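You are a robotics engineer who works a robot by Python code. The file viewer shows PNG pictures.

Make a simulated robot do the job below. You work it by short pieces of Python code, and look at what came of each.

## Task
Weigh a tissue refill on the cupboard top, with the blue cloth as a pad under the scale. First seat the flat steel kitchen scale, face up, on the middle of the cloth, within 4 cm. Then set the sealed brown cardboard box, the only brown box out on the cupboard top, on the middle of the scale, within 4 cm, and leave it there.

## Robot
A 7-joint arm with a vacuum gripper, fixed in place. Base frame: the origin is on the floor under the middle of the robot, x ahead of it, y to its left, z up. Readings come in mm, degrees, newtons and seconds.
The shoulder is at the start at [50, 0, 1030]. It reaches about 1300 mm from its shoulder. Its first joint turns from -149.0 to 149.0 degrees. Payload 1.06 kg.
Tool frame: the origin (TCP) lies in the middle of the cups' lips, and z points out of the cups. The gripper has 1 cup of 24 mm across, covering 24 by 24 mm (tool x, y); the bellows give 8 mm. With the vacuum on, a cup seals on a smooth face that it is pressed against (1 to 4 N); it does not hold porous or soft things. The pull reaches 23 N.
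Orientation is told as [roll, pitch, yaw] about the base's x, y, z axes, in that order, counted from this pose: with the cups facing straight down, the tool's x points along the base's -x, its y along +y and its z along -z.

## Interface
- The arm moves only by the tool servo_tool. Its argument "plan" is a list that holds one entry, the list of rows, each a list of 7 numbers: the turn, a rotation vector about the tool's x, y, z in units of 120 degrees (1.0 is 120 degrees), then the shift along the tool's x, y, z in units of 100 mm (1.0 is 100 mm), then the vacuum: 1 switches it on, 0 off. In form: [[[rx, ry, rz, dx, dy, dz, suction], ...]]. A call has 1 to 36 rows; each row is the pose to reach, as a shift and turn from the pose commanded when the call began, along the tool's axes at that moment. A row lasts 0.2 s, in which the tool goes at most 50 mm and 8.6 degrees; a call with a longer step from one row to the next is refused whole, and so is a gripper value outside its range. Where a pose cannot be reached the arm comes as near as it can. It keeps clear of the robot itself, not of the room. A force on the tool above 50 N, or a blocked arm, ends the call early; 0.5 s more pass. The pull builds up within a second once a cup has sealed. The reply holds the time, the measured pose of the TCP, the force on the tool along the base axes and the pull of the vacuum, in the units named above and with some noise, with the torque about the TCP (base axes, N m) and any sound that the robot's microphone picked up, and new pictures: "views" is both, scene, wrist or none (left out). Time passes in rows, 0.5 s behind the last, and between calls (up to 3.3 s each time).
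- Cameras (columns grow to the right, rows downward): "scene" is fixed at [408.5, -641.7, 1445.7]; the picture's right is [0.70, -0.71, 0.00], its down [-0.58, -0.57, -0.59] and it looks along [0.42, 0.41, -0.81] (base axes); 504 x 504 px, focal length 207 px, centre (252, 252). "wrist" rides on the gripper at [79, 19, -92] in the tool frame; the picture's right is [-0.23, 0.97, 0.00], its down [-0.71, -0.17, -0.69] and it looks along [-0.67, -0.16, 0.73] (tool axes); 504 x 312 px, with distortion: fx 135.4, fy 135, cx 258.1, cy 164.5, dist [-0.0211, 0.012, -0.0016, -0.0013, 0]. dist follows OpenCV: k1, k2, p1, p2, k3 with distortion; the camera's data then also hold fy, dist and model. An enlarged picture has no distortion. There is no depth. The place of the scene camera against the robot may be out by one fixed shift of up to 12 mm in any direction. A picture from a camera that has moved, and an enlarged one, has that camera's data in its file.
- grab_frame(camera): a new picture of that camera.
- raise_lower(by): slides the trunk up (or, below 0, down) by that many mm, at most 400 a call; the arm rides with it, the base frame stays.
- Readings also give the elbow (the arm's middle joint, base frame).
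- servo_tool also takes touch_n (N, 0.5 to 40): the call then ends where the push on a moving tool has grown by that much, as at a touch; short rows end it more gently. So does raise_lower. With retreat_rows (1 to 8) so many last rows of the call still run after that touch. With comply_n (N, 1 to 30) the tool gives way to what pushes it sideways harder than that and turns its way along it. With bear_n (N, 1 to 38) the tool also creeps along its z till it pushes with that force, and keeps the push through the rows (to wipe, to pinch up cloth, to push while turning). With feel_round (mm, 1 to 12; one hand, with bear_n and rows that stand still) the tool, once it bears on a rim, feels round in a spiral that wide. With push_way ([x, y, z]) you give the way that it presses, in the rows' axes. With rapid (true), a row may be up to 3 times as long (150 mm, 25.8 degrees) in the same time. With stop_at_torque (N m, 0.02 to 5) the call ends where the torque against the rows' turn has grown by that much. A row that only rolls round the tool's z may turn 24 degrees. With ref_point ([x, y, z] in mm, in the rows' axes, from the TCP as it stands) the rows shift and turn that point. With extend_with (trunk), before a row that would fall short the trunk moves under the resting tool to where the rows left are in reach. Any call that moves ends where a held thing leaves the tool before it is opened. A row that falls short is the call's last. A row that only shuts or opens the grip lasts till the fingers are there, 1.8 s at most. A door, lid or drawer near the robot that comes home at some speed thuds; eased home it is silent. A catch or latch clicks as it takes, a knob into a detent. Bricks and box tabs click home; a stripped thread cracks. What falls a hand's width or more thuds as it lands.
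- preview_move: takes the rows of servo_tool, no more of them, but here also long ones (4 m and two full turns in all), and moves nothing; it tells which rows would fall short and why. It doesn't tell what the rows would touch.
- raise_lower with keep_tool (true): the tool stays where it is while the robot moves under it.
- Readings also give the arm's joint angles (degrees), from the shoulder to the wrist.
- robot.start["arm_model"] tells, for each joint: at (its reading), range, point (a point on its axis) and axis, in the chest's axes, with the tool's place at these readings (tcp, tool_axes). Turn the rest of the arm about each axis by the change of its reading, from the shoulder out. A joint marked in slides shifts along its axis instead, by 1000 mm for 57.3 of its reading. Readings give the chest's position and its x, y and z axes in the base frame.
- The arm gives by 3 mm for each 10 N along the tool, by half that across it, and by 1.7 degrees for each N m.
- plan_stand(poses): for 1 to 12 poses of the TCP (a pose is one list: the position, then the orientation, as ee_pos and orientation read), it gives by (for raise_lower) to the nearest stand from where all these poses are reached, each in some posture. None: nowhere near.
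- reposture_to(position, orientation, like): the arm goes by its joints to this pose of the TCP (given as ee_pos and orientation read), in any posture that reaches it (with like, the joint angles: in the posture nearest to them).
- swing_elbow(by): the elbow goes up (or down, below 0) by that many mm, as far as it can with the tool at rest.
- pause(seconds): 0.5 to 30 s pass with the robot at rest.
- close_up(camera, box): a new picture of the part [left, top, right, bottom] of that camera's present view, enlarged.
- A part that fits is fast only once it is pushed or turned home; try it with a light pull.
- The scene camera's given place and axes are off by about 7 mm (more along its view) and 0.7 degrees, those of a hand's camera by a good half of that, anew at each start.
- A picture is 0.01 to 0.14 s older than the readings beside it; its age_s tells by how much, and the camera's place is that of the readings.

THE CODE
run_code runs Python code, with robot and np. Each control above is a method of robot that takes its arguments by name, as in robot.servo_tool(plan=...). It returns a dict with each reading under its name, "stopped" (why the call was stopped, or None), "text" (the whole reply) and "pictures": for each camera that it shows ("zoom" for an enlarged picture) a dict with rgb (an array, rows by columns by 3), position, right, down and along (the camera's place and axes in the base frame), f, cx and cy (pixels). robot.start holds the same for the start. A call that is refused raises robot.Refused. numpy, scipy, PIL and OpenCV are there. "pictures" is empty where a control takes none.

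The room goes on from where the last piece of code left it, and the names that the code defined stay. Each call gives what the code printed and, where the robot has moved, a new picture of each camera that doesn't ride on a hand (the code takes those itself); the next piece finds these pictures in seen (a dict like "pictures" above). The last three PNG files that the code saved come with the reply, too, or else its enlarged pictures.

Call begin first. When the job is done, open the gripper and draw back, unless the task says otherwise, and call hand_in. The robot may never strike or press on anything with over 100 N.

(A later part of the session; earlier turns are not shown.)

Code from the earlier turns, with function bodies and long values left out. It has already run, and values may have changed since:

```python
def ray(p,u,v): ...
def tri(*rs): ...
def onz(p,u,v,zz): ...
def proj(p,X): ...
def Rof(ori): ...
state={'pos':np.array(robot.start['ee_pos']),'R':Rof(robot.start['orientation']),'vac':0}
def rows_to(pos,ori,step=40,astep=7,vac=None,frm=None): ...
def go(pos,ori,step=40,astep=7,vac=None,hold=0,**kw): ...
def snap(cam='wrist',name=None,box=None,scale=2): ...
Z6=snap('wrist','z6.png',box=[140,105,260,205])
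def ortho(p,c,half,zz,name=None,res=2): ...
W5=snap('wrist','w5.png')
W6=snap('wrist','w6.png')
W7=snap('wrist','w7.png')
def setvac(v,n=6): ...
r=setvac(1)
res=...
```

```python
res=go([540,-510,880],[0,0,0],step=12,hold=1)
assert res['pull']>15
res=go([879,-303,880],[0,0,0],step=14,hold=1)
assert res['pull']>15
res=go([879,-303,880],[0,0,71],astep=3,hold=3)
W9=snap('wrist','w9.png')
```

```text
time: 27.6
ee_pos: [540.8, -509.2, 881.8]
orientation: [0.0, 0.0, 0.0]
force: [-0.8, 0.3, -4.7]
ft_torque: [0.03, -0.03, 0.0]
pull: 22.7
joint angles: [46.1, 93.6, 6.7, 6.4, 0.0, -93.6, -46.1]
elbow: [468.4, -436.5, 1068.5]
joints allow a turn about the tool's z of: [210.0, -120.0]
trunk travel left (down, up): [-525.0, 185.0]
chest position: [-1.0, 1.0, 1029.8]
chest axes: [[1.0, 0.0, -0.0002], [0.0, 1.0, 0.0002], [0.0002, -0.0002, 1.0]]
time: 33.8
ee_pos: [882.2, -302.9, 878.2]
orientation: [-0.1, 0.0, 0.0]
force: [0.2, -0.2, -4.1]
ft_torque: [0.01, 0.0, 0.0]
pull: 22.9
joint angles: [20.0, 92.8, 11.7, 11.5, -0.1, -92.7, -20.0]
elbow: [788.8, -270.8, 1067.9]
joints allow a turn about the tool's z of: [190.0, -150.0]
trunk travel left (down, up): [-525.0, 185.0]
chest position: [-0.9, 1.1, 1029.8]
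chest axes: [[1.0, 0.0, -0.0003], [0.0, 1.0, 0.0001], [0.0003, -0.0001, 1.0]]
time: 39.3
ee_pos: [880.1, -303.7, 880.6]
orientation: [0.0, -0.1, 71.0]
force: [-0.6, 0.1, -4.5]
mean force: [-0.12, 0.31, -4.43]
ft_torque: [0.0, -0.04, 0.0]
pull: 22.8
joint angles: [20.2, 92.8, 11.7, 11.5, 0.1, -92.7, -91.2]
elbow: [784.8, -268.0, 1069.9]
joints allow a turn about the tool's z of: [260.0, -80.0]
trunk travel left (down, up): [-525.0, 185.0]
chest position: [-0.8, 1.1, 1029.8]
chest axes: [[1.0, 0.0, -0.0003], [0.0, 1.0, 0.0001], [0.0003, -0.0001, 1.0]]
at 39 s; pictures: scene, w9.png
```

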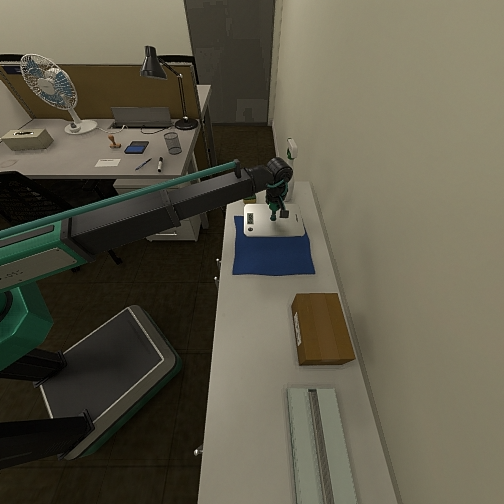

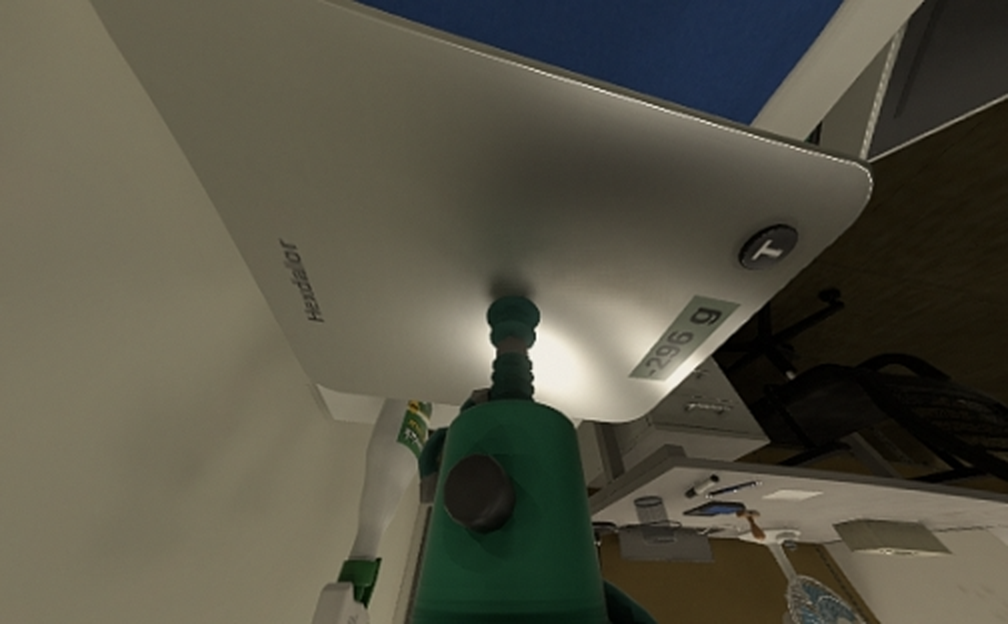

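```python
res=go([879,-303,775],[0,0,71],step=10,hold=3)
Za=snap('scene','za.png',box=[222,195,322,295])
```

```text
time: 42.2
ee_pos: [881.7, -302.7, 775.1]
orientation: [0.0, -0.1, 71.0]
force: [-0.7, 0.0, -4.0]
mean force: [-0.34, 0.05, -4.47]
ft_torque: [0.0, -0.01, -0.03]
pull: 23.0
joint angles: [20.0, 85.9, 11.7, 11.5, 0.1, -85.8, -91.0]
elbow: [786.8, -271.9, 972.9]
joints allow a turn about the tool's z of: [260.0, -80.0]
trunk travel left (down, up): [-525.0, 185.0]
chest position: [-0.8, 1.1, 1029.8]
chest axes: [[1.0, 0.0, -0.0003], [0.0, 1.0, 0.0001], [0.0003, -0.0001, 1.0]]
at 42 s; pictures: scene, za.png
```

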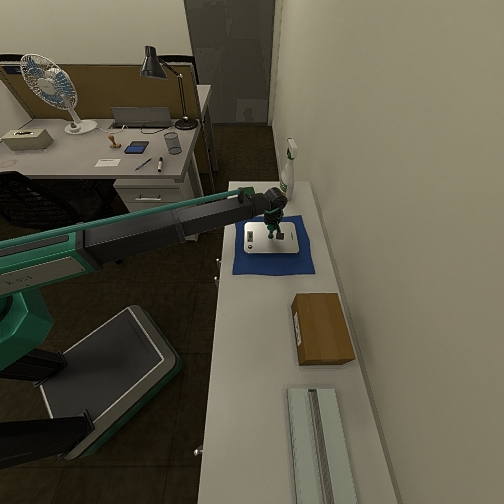

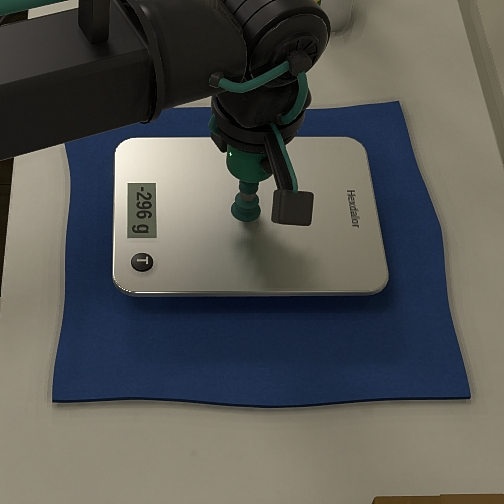

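```python
Pc=np.array([onz(Za,*a,737) for a in [(53,401),(63,104),(399,101),(470,397)]]);Ps=np.array([onz(Za,*a,779) for a in [(113,293),(114,138),(362,137),(391,293)]])
print(Pc.mean(0),Ps.mean(0))
res=go([879,-303,738],[0,0,71],step=2,touch_n=6)
```

```text
[ 872.0566 -299.4915  737.    ] [ 863.8406 -302.4363  779.    ]
time: 45.6
ee_pos: [881.3, -302.5, 752.7]
orientation: [0.0, -0.1, 71.0]
force: [0.4, -0.1, -2.5]
ft_torque: [0.0, 0.0, 0.01]
pull: 22.5
joint angles: [20.1, 84.6, 11.8, 11.6, 0.1, -84.5, -91.1]
elbow: [785.6, -266.6, 955.2]
joints allow a turn about the tool's z of: [260.0, -80.0]
trunk travel left (down, up): [-525.0, 185.0]
chest position: [-0.9, 1.2, 1029.7]
chest axes: [[1.0, 0.0, -0.0002], [0.0, 1.0, 0.0], [0.0002, 0.0, 1.0]]
stopped in row 15: the force on the tool changed by as much as was asked; the commanded pose now lies on the row's line, as far along as the tool got
at 46 s; pictures: scene
```

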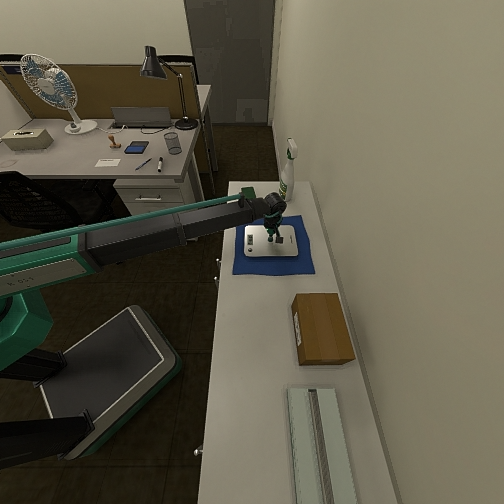

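```python
r=robot.pause(seconds=1); print(r['force'], r.get('mean force'))
for i in range(6):
    f=r.get('mean force',r['force'])[2]
    if f>-0.2: break
    r=robot.servo_tool(plan=[[[0,0,0,0,0,0.015,1]]*5]); state['pos']=state['pos']-[0,0,1.5]
    print(r['ee_pos'],r['force'],r.get('mean force'))
Za=snap('scene','za.png',box=[222,195,322,295])
```

```text
[0.8, 0.8, -2.4] [0.31, -0.1, -2.4]
[881.4, -303.4, 753.1] [1.1, -0.6, 0.4] [0.34, 0.18, 0.4]
at 48 s; pictures: scene, za.png
```

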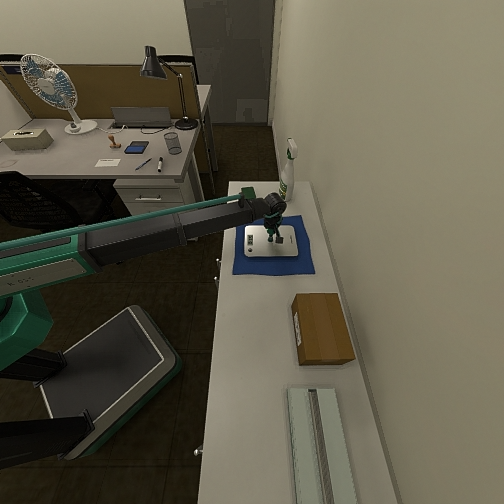

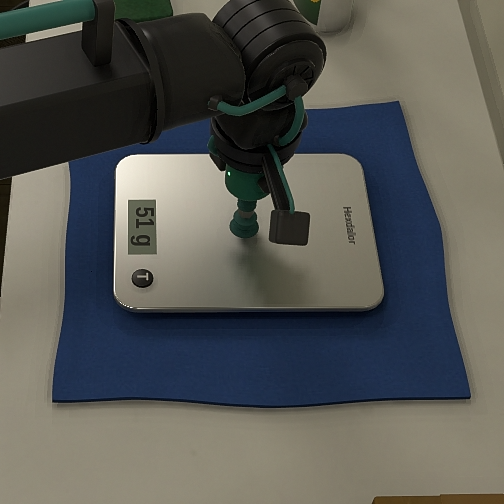

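```python
r=setvac(0,6)
assert r['pull']<2
res=go([880,-303,775],[0,0,71],step=4,hold=1)
res=go([880,-303,930],[0,0,71],step=25,hold=1)
Wc1=snap('wrist','wc1.png')
res=go([680,-600,960],[0,0,0],step=25,astep=5,hold=2)
Wb=snap('wrist','wb.png')
Zs=snap('scene','zs.png',box=[222,195,322,295])
```

```text
time: 49.7
ee_pos: [880.6, -302.6, 751.4]
orientation: [0.0, -0.1, 71.0]
force: [0.5, -0.9, 0.3]
mean force: [0.11, -0.05, 0.62]
ft_torque: [0.02, -0.01, -0.02]
pull: 0.1
joint angles: [20.1, 84.5, 11.8, 11.6, 0.1, -84.4, -91.1]
elbow: [787.5, -268.0, 954.7]
joints allow a turn about the tool's z of: [260.0, -80.0]
trunk travel left (down, up): [-525.0, 185.0]
chest position: [-1.1, 1.2, 1029.8]
chest axes: [[1.0, 0.0, 0.0], [0.0, 1.0, 0.0], [0.0, 0.0, 1.0]]
time: 51.3
ee_pos: [877.5, -304.4, 775.3]
orientation: [0.0, -0.1, 71.0]
force: [-0.3, -0.3, 0.1]
ft_torque: [-0.01, 0.0, 0.02]
pull: 0.1
joint angles: [20.2, 86.0, 11.7, 11.4, 0.1, -85.9, -91.1]
elbow: [783.7, -267.2, 972.7]
joints allow a turn about the tool's z of: [260.0, -80.0]
trunk travel left (down, up): [-525.0, 185.0]
chest position: [-1.1, 1.2, 1029.8]
chest axes: [[1.0, 0.0, 0.0], [0.0, 1.0, 0.0], [0.0, 0.0, 1.0]]
time: 53.2
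ee_pos: [878.4, -305.0, 931.1]
orientation: [0.0, -0.1, 71.0]
force: [-1.0, 0.1, 0.7]
ft_torque: [0.03, 0.02, -0.01]
pull: 0.1
joint angles: [20.2, 96.1, 11.7, 11.6, 0.1, -96.0, -91.2]
elbow: [781.6, -271.3, 1111.5]
joints allow a turn about the tool's z of: [260.0, -80.0]
trunk travel left (down, up): [-525.0, 185.0]
chest position: [-1.0, 1.2, 1029.8]
chest axes: [[1.0, 0.0, -0.0001], [0.0, 1.0, 0.0], [0.0001, 0.0, 1.0]]
time: 56.8
ee_pos: [681.8, -601.2, 959.0]
orientation: [0.0, -0.1, 0.1]
force: [-0.1, -0.4, 0.3]
mean force: [-0.54, 0.01, 0.01]
ft_torque: [-0.02, 0.01, 0.0]
pull: 0.1
joint angles: [43.7, 98.0, 11.5, 11.4, 0.2, -98.0, -43.7]
elbow: [608.3, -532.9, 1139.4]
joints allow a turn about the tool's z of: [210.0, -120.0]
trunk travel left (down, up): [-525.0, 185.0]
chest position: [-1.2, 1.1, 1029.8]
chest axes: [[1.0, 0.0, 0.0001], [0.0, 1.0, 0.0001], [-0.0001, -0.0001, 1.0]]
at 57 s; pictures: scene, wc1.png, wb.png, zs.png
```

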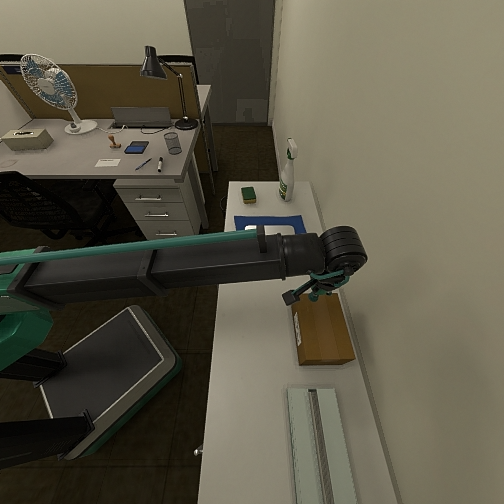

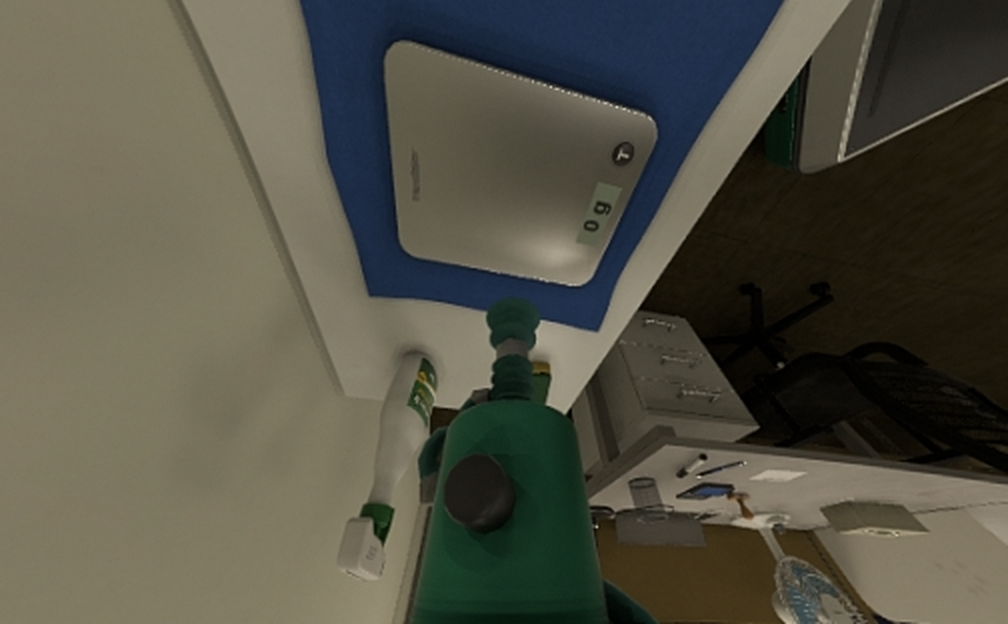

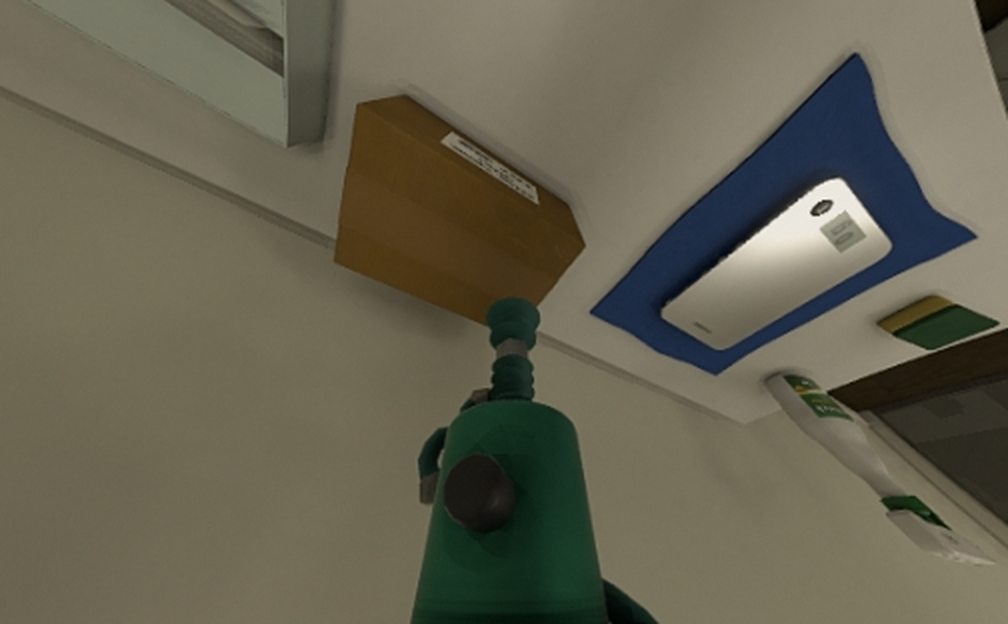

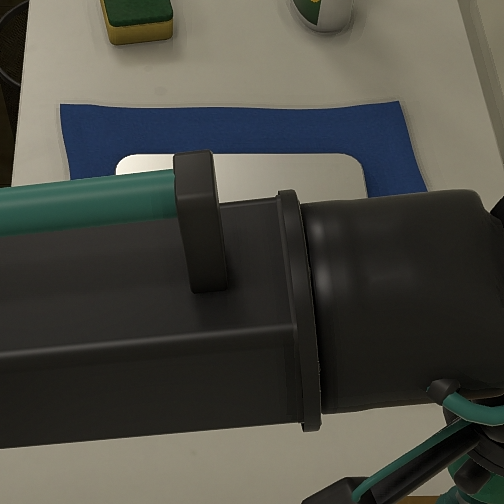

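```python
print('boxBL',tri(ray(Wb,178.5,52),ray(Z6,120,107),ray(W6,115,260)))
print('boxBR',tri(ray(Wb,167,130.5),ray(Z6,109,212),ray(W5,139.5,207.5)))
print('boxTL',tri(ray(Wb,292.5,122),ray(Z6,358,200)))
print('cloth',np.array([onz(Wb,*a,735) for a in [(428,26.5),(488.5,118.5),(358,187),(295,156)]]))
print('back edge',onz(Wb,373,211,733),onz(Wb,100,94,733),onz(Wc1,173,198,733))
Zb=snap('wrist',None,box=[140,25,320,185])
_=ortho(Zb,(697,-657),150,833,'o1.png')
_=ortho(Wc1,(880,-303),240,752,'o2.png',res=1.5)
```

```text
boxBL (array([ 590.9441, -681.1748,  832.5742]), [1.2, 1.1, 0.5])
boxBR (array([ 682.2837, -769.904 ,  832.8402]), [1.5, 0.5, 1.1])
boxTL (array([ 722.571 , -548.2081,  828.2291]), [2.2, 2.2])
cloth [[ 657.4338 -311.3534  735.    ]
 [ 876.5373  -80.7155  735.    ]
 [1101.2416 -303.5689  735.    ]
 [ 883.6132 -534.9632  735.    ]]
back edge [1335.2241 -177.1008  733.    ] [ 609.2729 -935.9695  733.    ] [1355.2425 -170.3937  733.    ]
at 57 s; pictures: o1.png, o2.png
```

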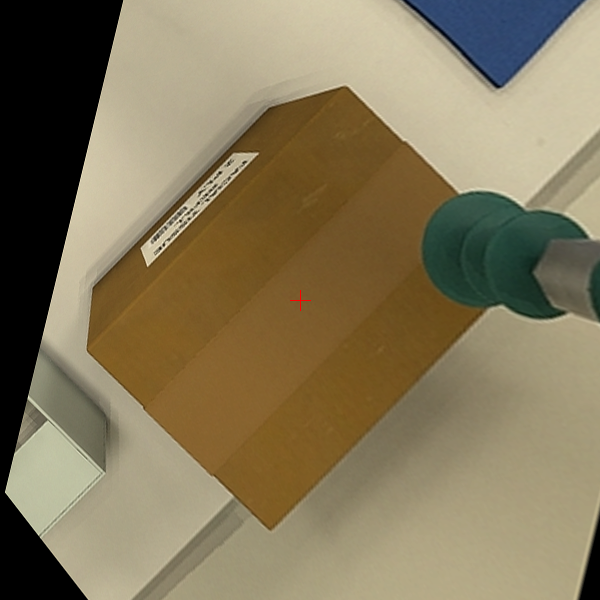

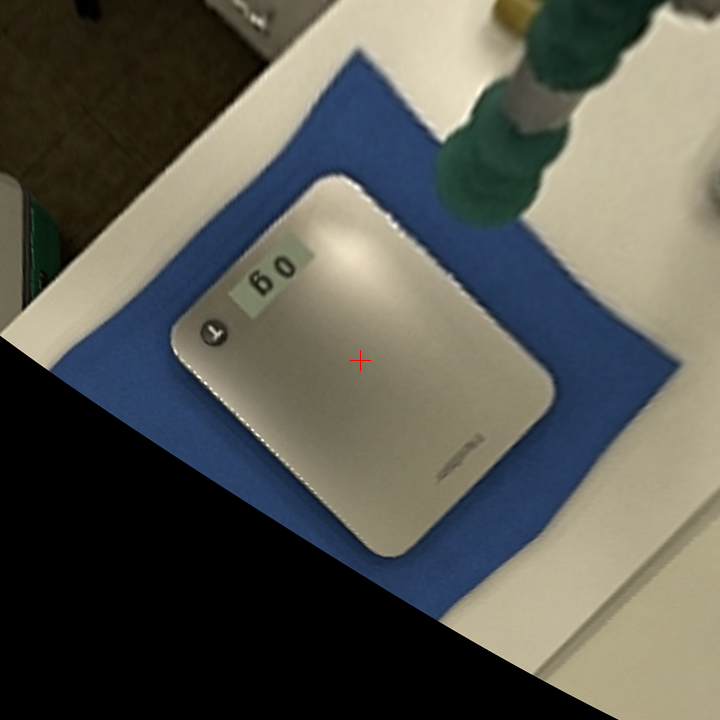

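```python
res=go([700,-660,945],[0,0,0],step=20)
res=go([700,-660,856],[0,0,0],step=15,hold=3)
Wb2=snap('wrist','wb.png')
_=ortho(Wb2,res['ee_pos'][:2],150,833,'o1.png')
```

```text
time: 58.0
ee_pos: [699.0, -661.4, 944.3]
orientation: [0.0, -0.1, 0.1]
force: [-1.1, 0.2, -0.2]
ft_torque: [0.03, -0.02, 0.01]
pull: 0.1
joint angles: [45.6, 96.6, 13.1, 12.9, 0.2, -96.6, -45.7]
elbow: [628.4, -590.0, 1126.6]
joints allow a turn about the tool's z of: [210.0, -120.0]
trunk travel left (down, up): [-525.0, 185.0]
chest position: [-1.1, 1.1, 1029.8]
chest axes: [[1.0, 0.0, 0.0], [0.0, 1.0, 0.0001], [0.0, -0.0001, 1.0]]
time: 59.9
ee_pos: [699.3, -661.7, 855.6]
orientation: [0.0, -0.1, 0.1]
force: [0.7, 0.9, 0.5]
mean force: [0.18, -0.14, -0.24]
ft_torque: [0.0, 0.0, 0.0]
pull: 0.1
joint angles: [45.6, 91.2, 12.9, 12.7, 0.1, -91.2, -45.7]
elbow: [630.5, -588.6, 1047.4]
joints allow a turn about the tool's z of: [210.0, -120.0]
trunk travel left (down, up): [-525.0, 185.0]
chest position: [-1.1, 1.1, 1029.8]
chest axes: [[1.0, 0.0, 0.0], [0.0, 1.0, 0.0001], [0.0, -0.0001, 1.0]]
at 60 s; pictures: scene, wb.png, o1.png
```

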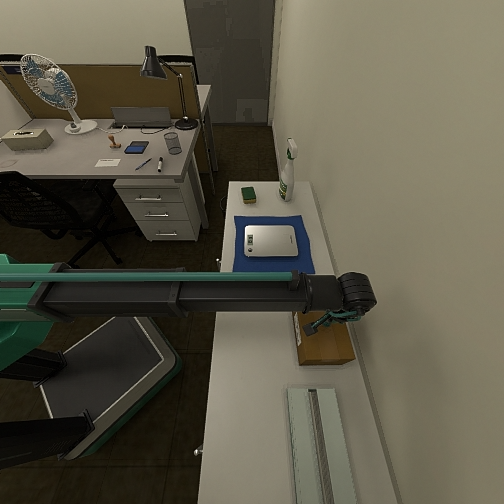

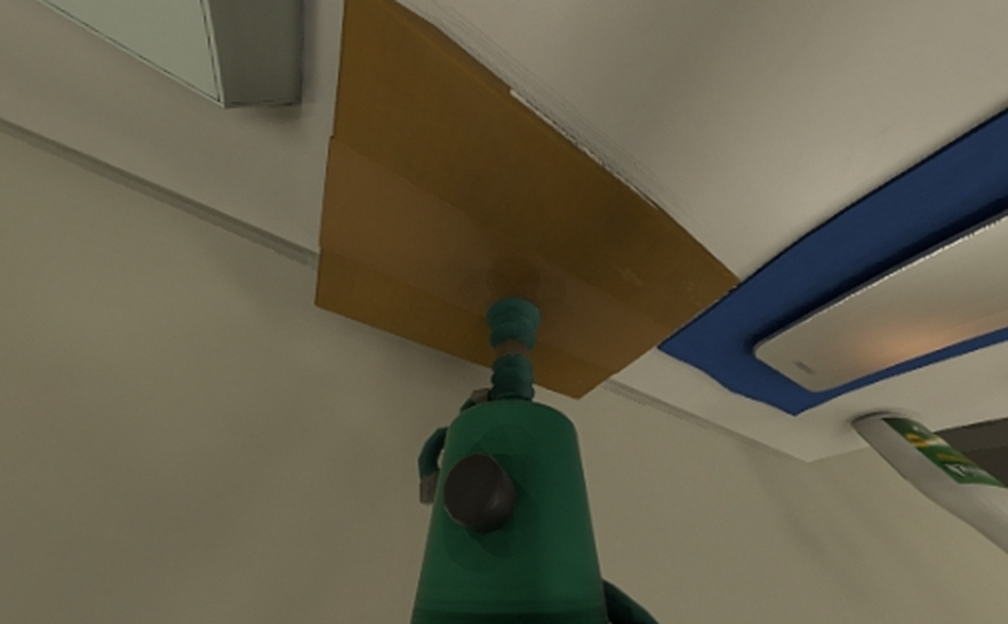

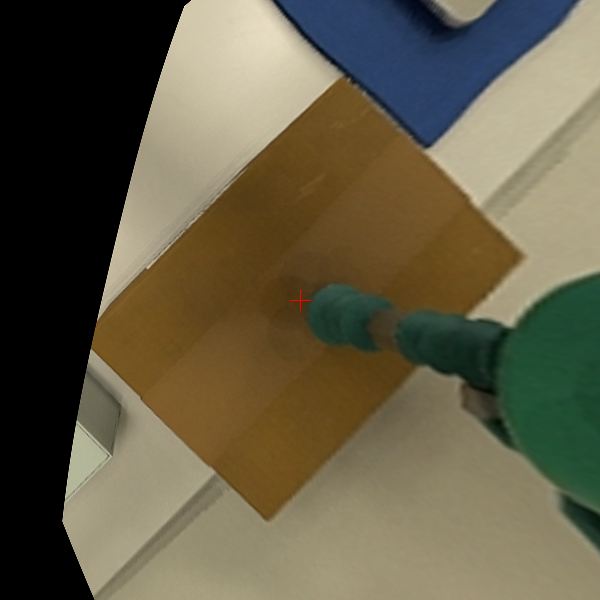

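```python
res=go([701.5,-659.5,820],[0,0,0],step=2,touch_n=3.5)
Wb3=snap('wrist',None)
_=ortho(Wb3,res['ee_pos'][:2],150,833,'o1.png')
```

```text
time: 63.8
ee_pos: [699.2, -660.8, 829.2]
orientation: [0.0, -0.1, 0.1]
force: [-0.2, -0.2, 3.9]
ft_torque: [-0.03, 0.01, -0.01]
pull: 0.0
joint angles: [45.5, 89.5, 12.9, 12.7, 0.1, -89.5, -45.6]
elbow: [629.5, -589.6, 1022.2]
joints allow a turn about the tool's z of: [210.0, -120.0]
trunk travel left (down, up): [-525.0, 185.0]
chest position: [-1.3, 1.3, 1029.8]
chest axes: [[1.0, 0.0001, 0.0002], [-0.0001, 1.0, -0.0001], [-0.0002, 0.0001, 1.0]]
stopped in row 17: the force on the tool changed by as much as was asked; the commanded pose now lies on the row's line, as far along as the tool got
at 64 s; pictures: scene, o1.png
```

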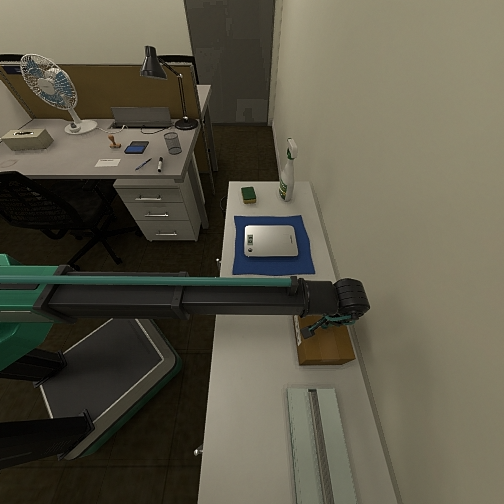

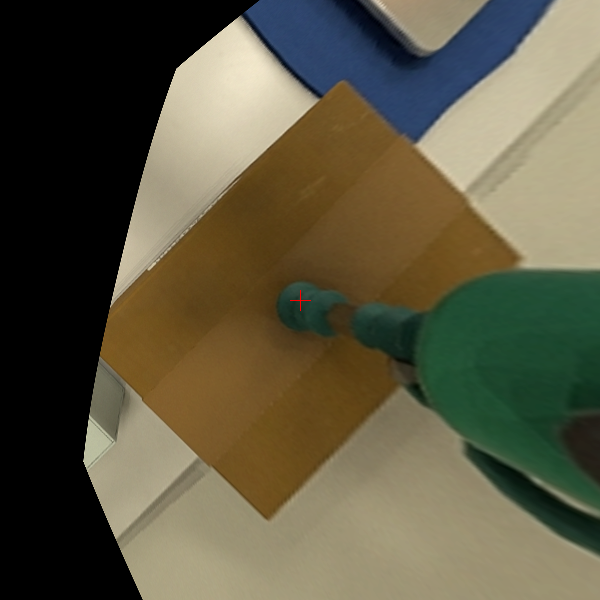

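```python
r=setvac(1)
if r['pull']>12:
    p=state['pos'].copy()
    res=go(p+[0,0,25],[0,0,0],step=3,hold=5)
    W8=snap('wrist','w8.png')
```

```text
time: 65.6
ee_pos: [699.2, -660.8, 829.2]
orientation: [-0.1, -0.1, 0.1]
force: [0.4, -0.3, 3.1]
mean force: [0.45, -0.29, 2.62]
ft_torque: [0.02, -0.04, 0.0]
pull: 22.7
joint angles: [45.5, 89.5, 12.9, 12.7, 0.1, -89.4, -45.6]
elbow: [629.5, -589.6, 1022.2]
joints allow a turn about the tool's z of: [210.0, -120.0]
trunk travel left (down, up): [-525.0, 185.0]
chest position: [-1.3, 1.3, 1029.8]
chest axes: [[1.0, 0.0, 0.0002], [0.0, 1.0, -0.0002], [-0.0002, 0.0002, 1.0]]
time: 68.5
ee_pos: [699.0, -662.5, 853.9]
orientation: [0.0, -0.1, 0.1]
force: [0.1, -0.3, -0.5]
mean force: [0.2, 0.03, -1.52]
ft_torque: [0.0, 0.01, -0.01]
pull: 22.9
joint angles: [45.5, 91.0, 12.9, 12.7, 0.1, -91.0, -45.6]
elbow: [630.0, -589.1, 1045.4]
joints allow a turn about the tool's z of: [210.0, -120.0]
trunk travel left (down, up): [-525.0, 185.0]
chest position: [-1.1, 1.1, 1029.8]
chest axes: [[1.0, 0.0, 0.0], [0.0, 1.0, 0.0001], [0.0, -0.0001, 1.0]]
at 69 s; pictures: scene, w8.png
```

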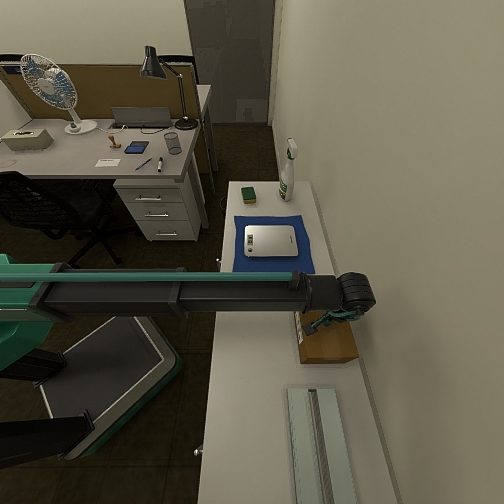

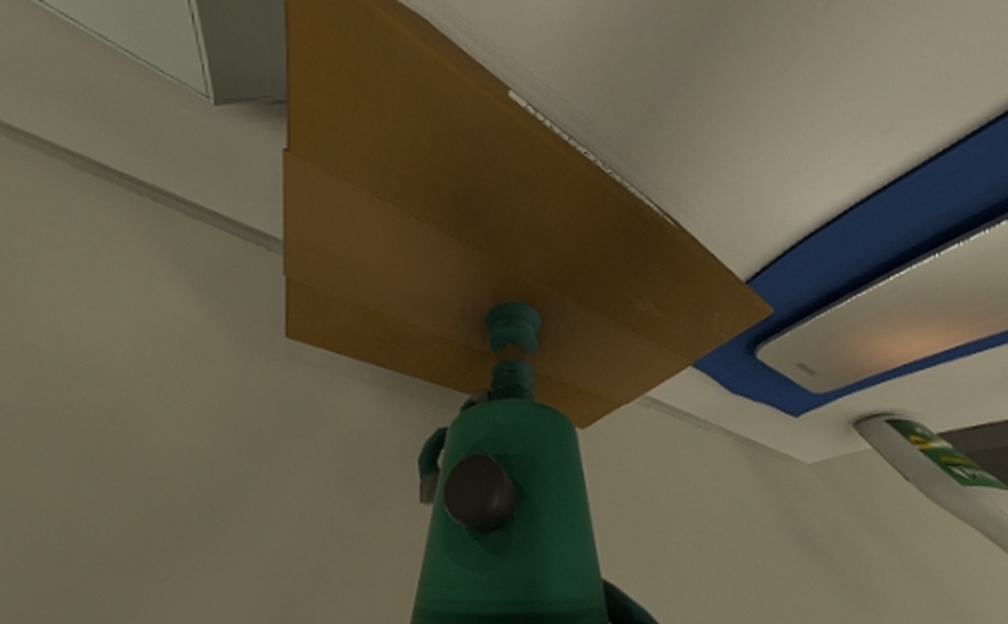

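```python
res=go([699,-660,915],[0,0,0],step=12,hold=1)
assert res['pull']>15
res=go([883,-309,915],[0,0,0],step=15,hold=1)
assert res['pull']>15
res=go([883,-309,873],[0,0,0],step=8,hold=3)
Zs=snap('scene','zs.png',box=[222,185,322,285])
W8=snap('wrist','w8.png')
```

```text
time: 70.2
ee_pos: [700.1, -660.2, 914.9]
orientation: [0.0, -0.1, 0.1]
force: [-0.8, -0.5, -1.5]
ft_torque: [0.04, 0.01, 0.0]
pull: 23.2
joint angles: [45.4, 94.8, 12.9, 12.8, 0.1, -94.7, -45.6]
elbow: [630.8, -588.8, 1096.3]
joints allow a turn about the tool's z of: [210.0, -120.0]
trunk travel left (down, up): [-525.0, 185.0]
chest position: [-1.0, 1.0, 1029.8]
chest axes: [[1.0, 0.0, -0.0001], [0.0, 1.0, 0.0002], [0.0001, -0.0002, 1.0]]
time: 76.1
ee_pos: [884.4, -308.7, 913.9]
orientation: [-0.1, -0.1, 0.1]
force: [0.3, -0.3, -1.9]
ft_torque: [-0.01, 0.02, 0.0]
pull: 23.1
joint angles: [20.3, 94.9, 11.9, 11.7, 0.1, -94.8, -20.4]
elbow: [789.8, -273.6, 1095.4]
joints allow a turn about the tool's z of: [190.0, -150.0]
trunk travel left (down, up): [-525.0, 185.0]
chest position: [-1.0, 1.2, 1029.8]
chest axes: [[1.0, 0.0, -0.0001], [0.0, 1.0, 0.0], [0.0001, 0.0, 1.0]]
time: 78.0
ee_pos: [883.9, -307.8, 870.9]
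orientation: [-0.1, -0.1, 0.1]
force: [0.3, 0.3, -0.2]
mean force: [0.21, 0.14, -1.78]
ft_torque: [0.0, 0.04, -0.01]
pull: 23.0
joint angles: [20.3, 92.3, 11.8, 11.7, 0.1, -92.1, -20.4]
elbow: [787.9, -274.2, 1059.4]
joints allow a turn about the tool's z of: [190.0, -150.0]
trunk travel left (down, up): [-525.0, 185.0]
chest position: [-1.0, 1.2, 1029.8]
chest axes: [[1.0, 0.0, -0.0001], [0.0, 1.0, 0.0], [0.0001, 0.0, 1.0]]
at 78 s; pictures: scene, zs.png, w8.png
```

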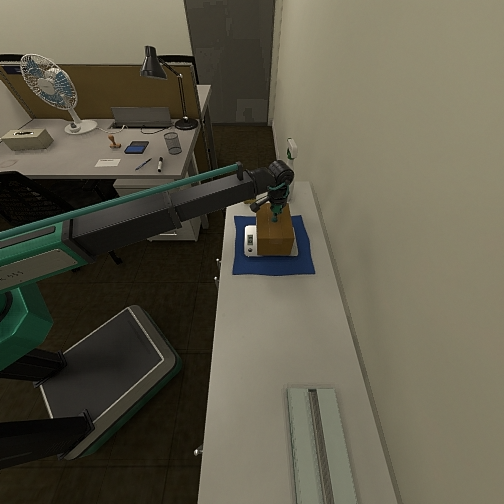

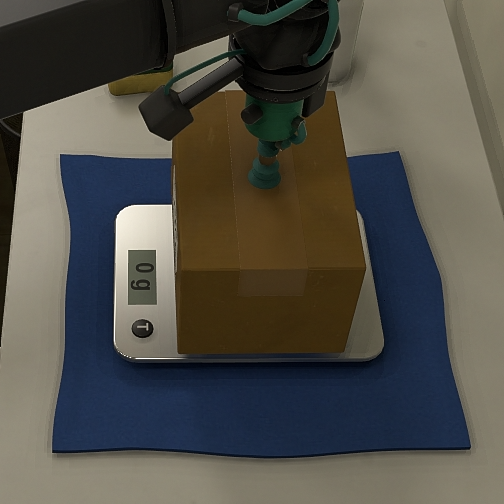

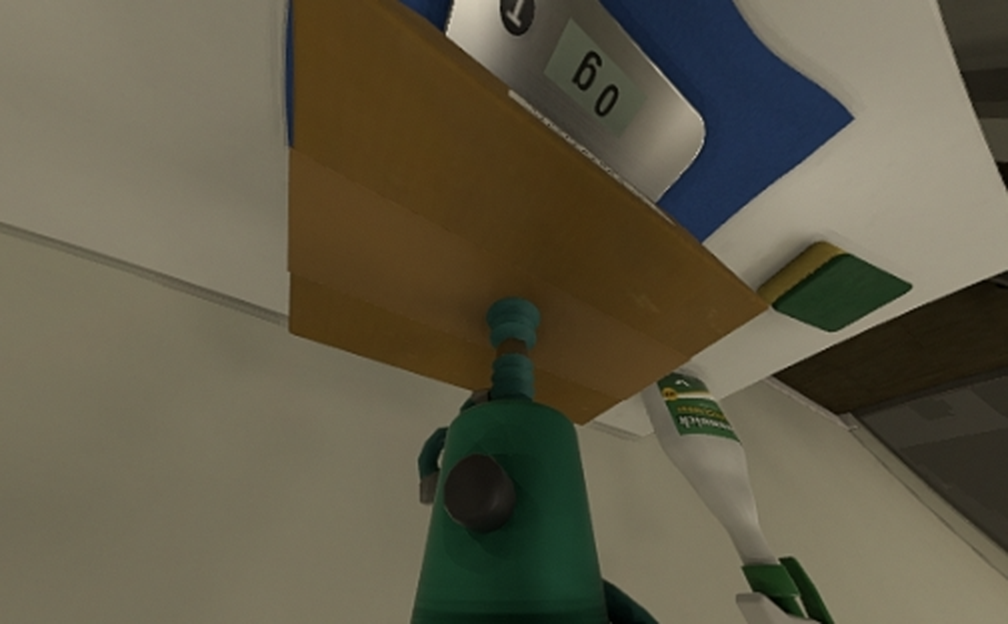

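```python
res=go([882,-308,842],[0,0,0],step=1.5,touch_n=3)
r=robot.pause(seconds=1); print(r['force'], r.get('mean force'))
Zs=snap('scene','zs.png',box=[222,185,322,285])
```

```text
time: 81.4
ee_pos: [883.9, -308.3, 855.3]
orientation: [0.0, -0.1, 0.1]
force: [-0.3, -0.3, -0.1]
ft_torque: [0.01, -0.03, 0.01]
pull: 23.1
joint angles: [20.4, 91.2, 11.7, 11.6, 0.1, -91.1, -20.5]
elbow: [787.9, -273.7, 1047.9]
joints allow a turn about the tool's z of: [190.0, -150.0]
trunk travel left (down, up): [-525.0, 185.0]
chest position: [-1.1, 1.2, 1029.8]
chest axes: [[1.0, 0.0, 0.0], [0.0, 1.0, 0.0], [0.0, 0.0, 1.0]]
stopped in row 14: the force on the tool changed by as much as was asked; the commanded pose now lies on the row's line, as far along as the tool got
[0.1, 0.5, -0.7] [0.23, -0.03, -0.53]
at 82 s; pictures: scene, zs.png
```

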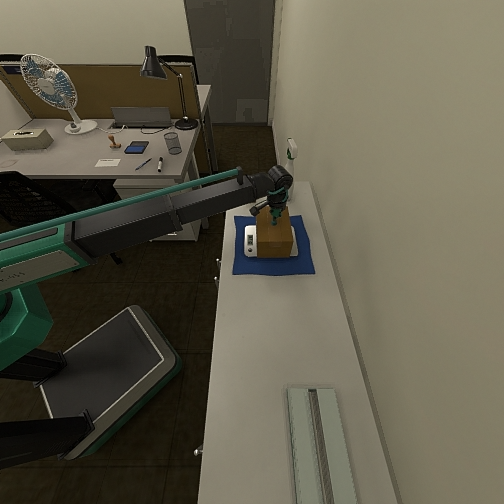

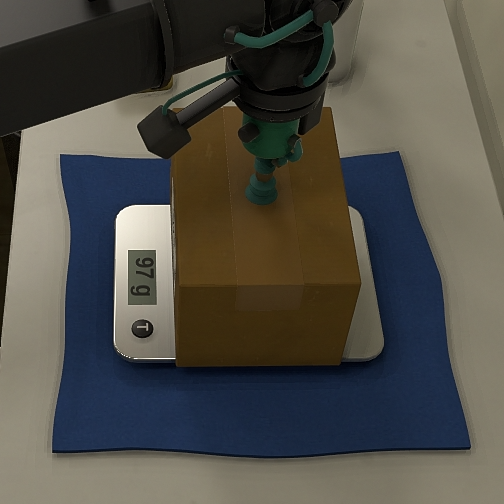

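```python
r=robot.servo_tool(plan=[[[0,0,0,0,0,0.012,1]]*4]); state['pos']=state['pos']-[0,0,1.2]; print(r['ee_pos'],r.get('mean force'))
r=setvac(0,6)
assert r['pull']<2
p=state['pos'].copy()
res=go(p+[0,0,25],[0,0,0],step=4,hold=1)
res=go([883,-308,990],[0,0,0],step=25,hold=1)
Wf1=snap('wrist','wf1.png')
res=go([700,-120,1030],[0,0,0],step=25,hold=2)
robot.pause(seconds=3)
Zf=snap('scene','zf.png',box=[222,185,322,285])
Wf2=snap('wrist','wf2.png',box=[100,70,290,220])
```

```text
[883.7, -308.2, 854.5] [-0.42, -0.62, 1.13]
time: 85.1
ee_pos: [883.7, -308.3, 854.1]
orientation: [-0.1, -0.1, 0.1]
force: [0.2, -0.1, 1.0]
mean force: [-0.19, -0.19, 0.86]
ft_torque: [0.0, -0.04, -0.04]
pull: 0.1
joint angles: [20.3, 91.1, 11.8, 11.6, 0.1, -91.0, -20.4]
elbow: [788.7, -276.1, 1045.4]
joints allow a turn about the tool's z of: [190.0, -150.0]
trunk travel left (down, up): [-525.0, 185.0]
chest position: [-1.2, 1.2, 1029.8]
chest axes: [[1.0, 0.0, 0.0001], [0.0, 1.0, 0.0], [-0.0001, 0.0, 1.0]]
time: 86.8
ee_pos: [882.9, -308.1, 879.6]
orientation: [-0.1, -0.1, 0.1]
force: [-0.6, 0.0, -0.6]
ft_torque: [-0.01, -0.01, 0.01]
pull: 0.1
joint angles: [20.3, 92.7, 11.8, 11.7, 0.1, -92.6, -20.4]
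elbow: [790.9, -274.2, 1066.6]
joints allow a turn about the tool's z of: [190.0, -150.0]
trunk travel left (down, up): [-525.0, 185.0]
chest position: [-1.1, 1.2, 1029.8]
chest axes: [[1.0, 0.0, 0.0], [0.0, 1.0, 0.0], [0.0, 0.0, 1.0]]
time: 88.2
ee_pos: [884.0, -307.1, 990.0]
orientation: [-0.1, -0.1, 0.1]
force: [0.6, 0.2, 0.4]
ft_torque: [0.01, 0.0, 0.0]
pull: 0.1
joint angles: [20.3, 99.8, 12.2, 12.0, 0.1, -99.7, -20.4]
elbow: [792.5, -270.6, 1167.5]
joints allow a turn about the tool's z of: [190.0, -150.0]
trunk travel left (down, up): [-525.0, 185.0]
chest position: [-1.1, 1.2, 1029.8]
chest axes: [[1.0, 0.0, 0.0], [0.0, 1.0, 0.0], [0.0, 0.0, 1.0]]
time: 91.0
ee_pos: [697.6, -118.4, 1030.4]
orientation: [-0.1, -0.1, 0.1]
force: [-0.1, -0.1, 0.1]
mean force: [-0.58, 0.23, 0.18]
ft_torque: [0.01, 0.02, 0.03]
pull: 0.1
joint angles: [10.4, 106.3, 6.0, 5.8, 0.0, -106.2, -10.5]
elbow: [603.8, -102.7, 1191.8]
joints allow a turn about the tool's z of: [180.0, -160.0]
trunk travel left (down, up): [-525.0, 185.0]
chest position: [-1.2, 1.3, 1029.8]
chest axes: [[1.0, 0.0, 0.0001], [0.0, 1.0, -0.0001], [-0.0001, 0.0001, 1.0]]
at 94 s; pictures: scene, wf1.png, zf.png, wf2.png
```

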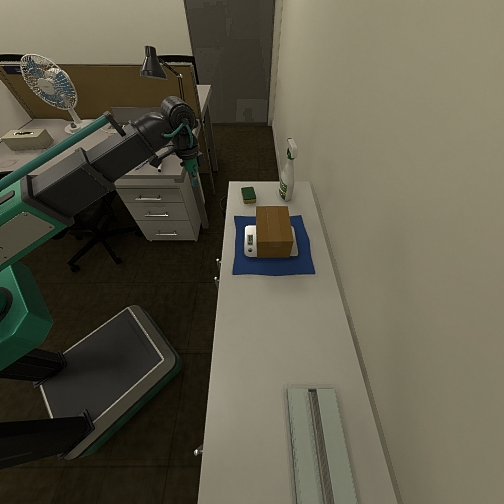

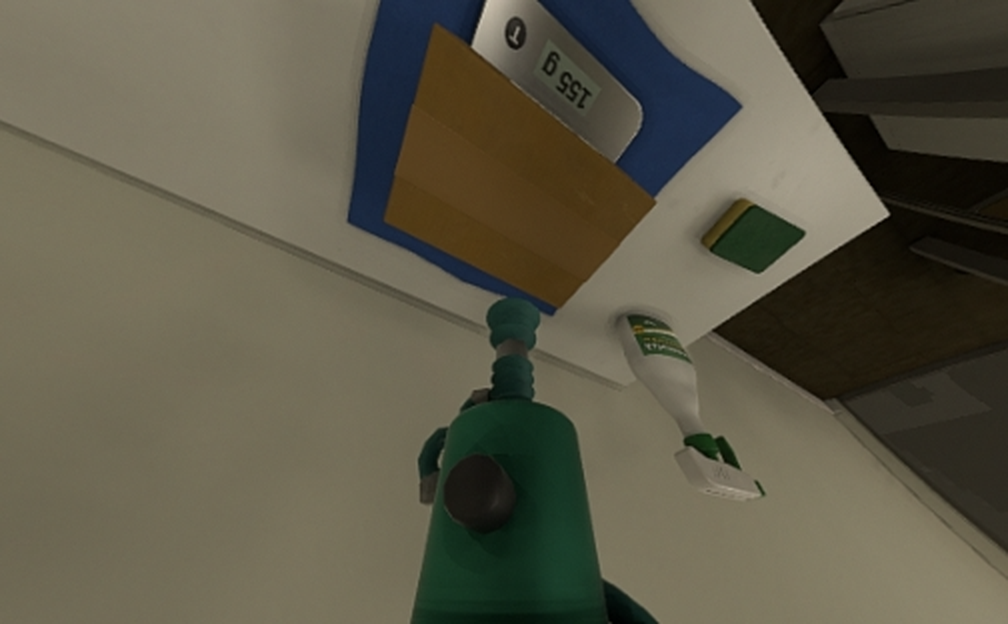

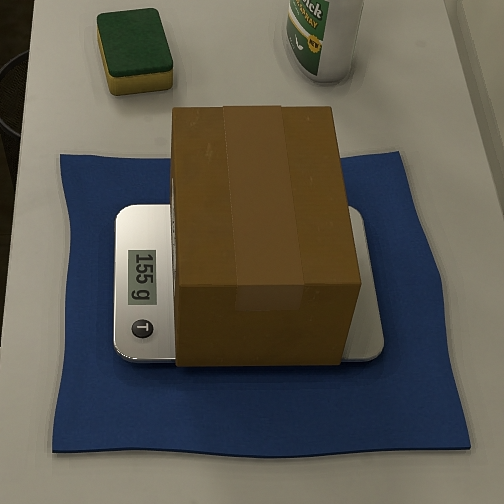

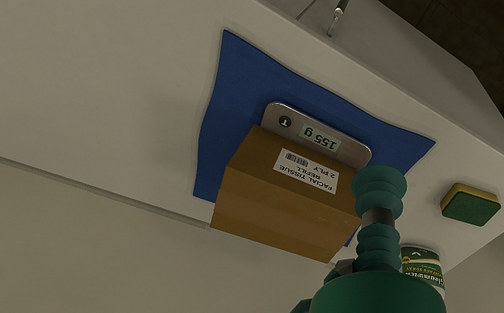

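```python
Pc=np.array([onz(Zf,*a,737) for a in [(53,451),(60,155),(399,151),(470,447)]]).mean(0)
Ps=np.array([onz(Zf,*a,754) for a in [(113,359),(116,205),(362,205),(386,359)]]).mean(0)
Pb=np.array([onz(Zf,*a,854) for a in [(176,285),(172,108),(331,107),(361,283)]]).mean(0)
print(Pc,Ps,Pb,np.linalg.norm((Pc-Ps)[:2]),np.linalg.norm((Pb-Ps)[:2]))
print('wrist box',np.array([onz(Wf1,*a,854) for a in [(217.5,11.5),(328,101),(278.5,155),(192,110)]]).mean(0))
```

```text
[ 871.6592 -298.9295  737.    ] [ 866.7624 -301.4987  754.    ] [ 875.2123 -300.5507  854.    ] 5.5297950237834295 8.502915293624138
wrist box [ 886.2398 -306.6811  854.    ]
at 94 s; pictures: none, as the robot has not moved
```

Request:
hand_in()

```text
Handed in.
```

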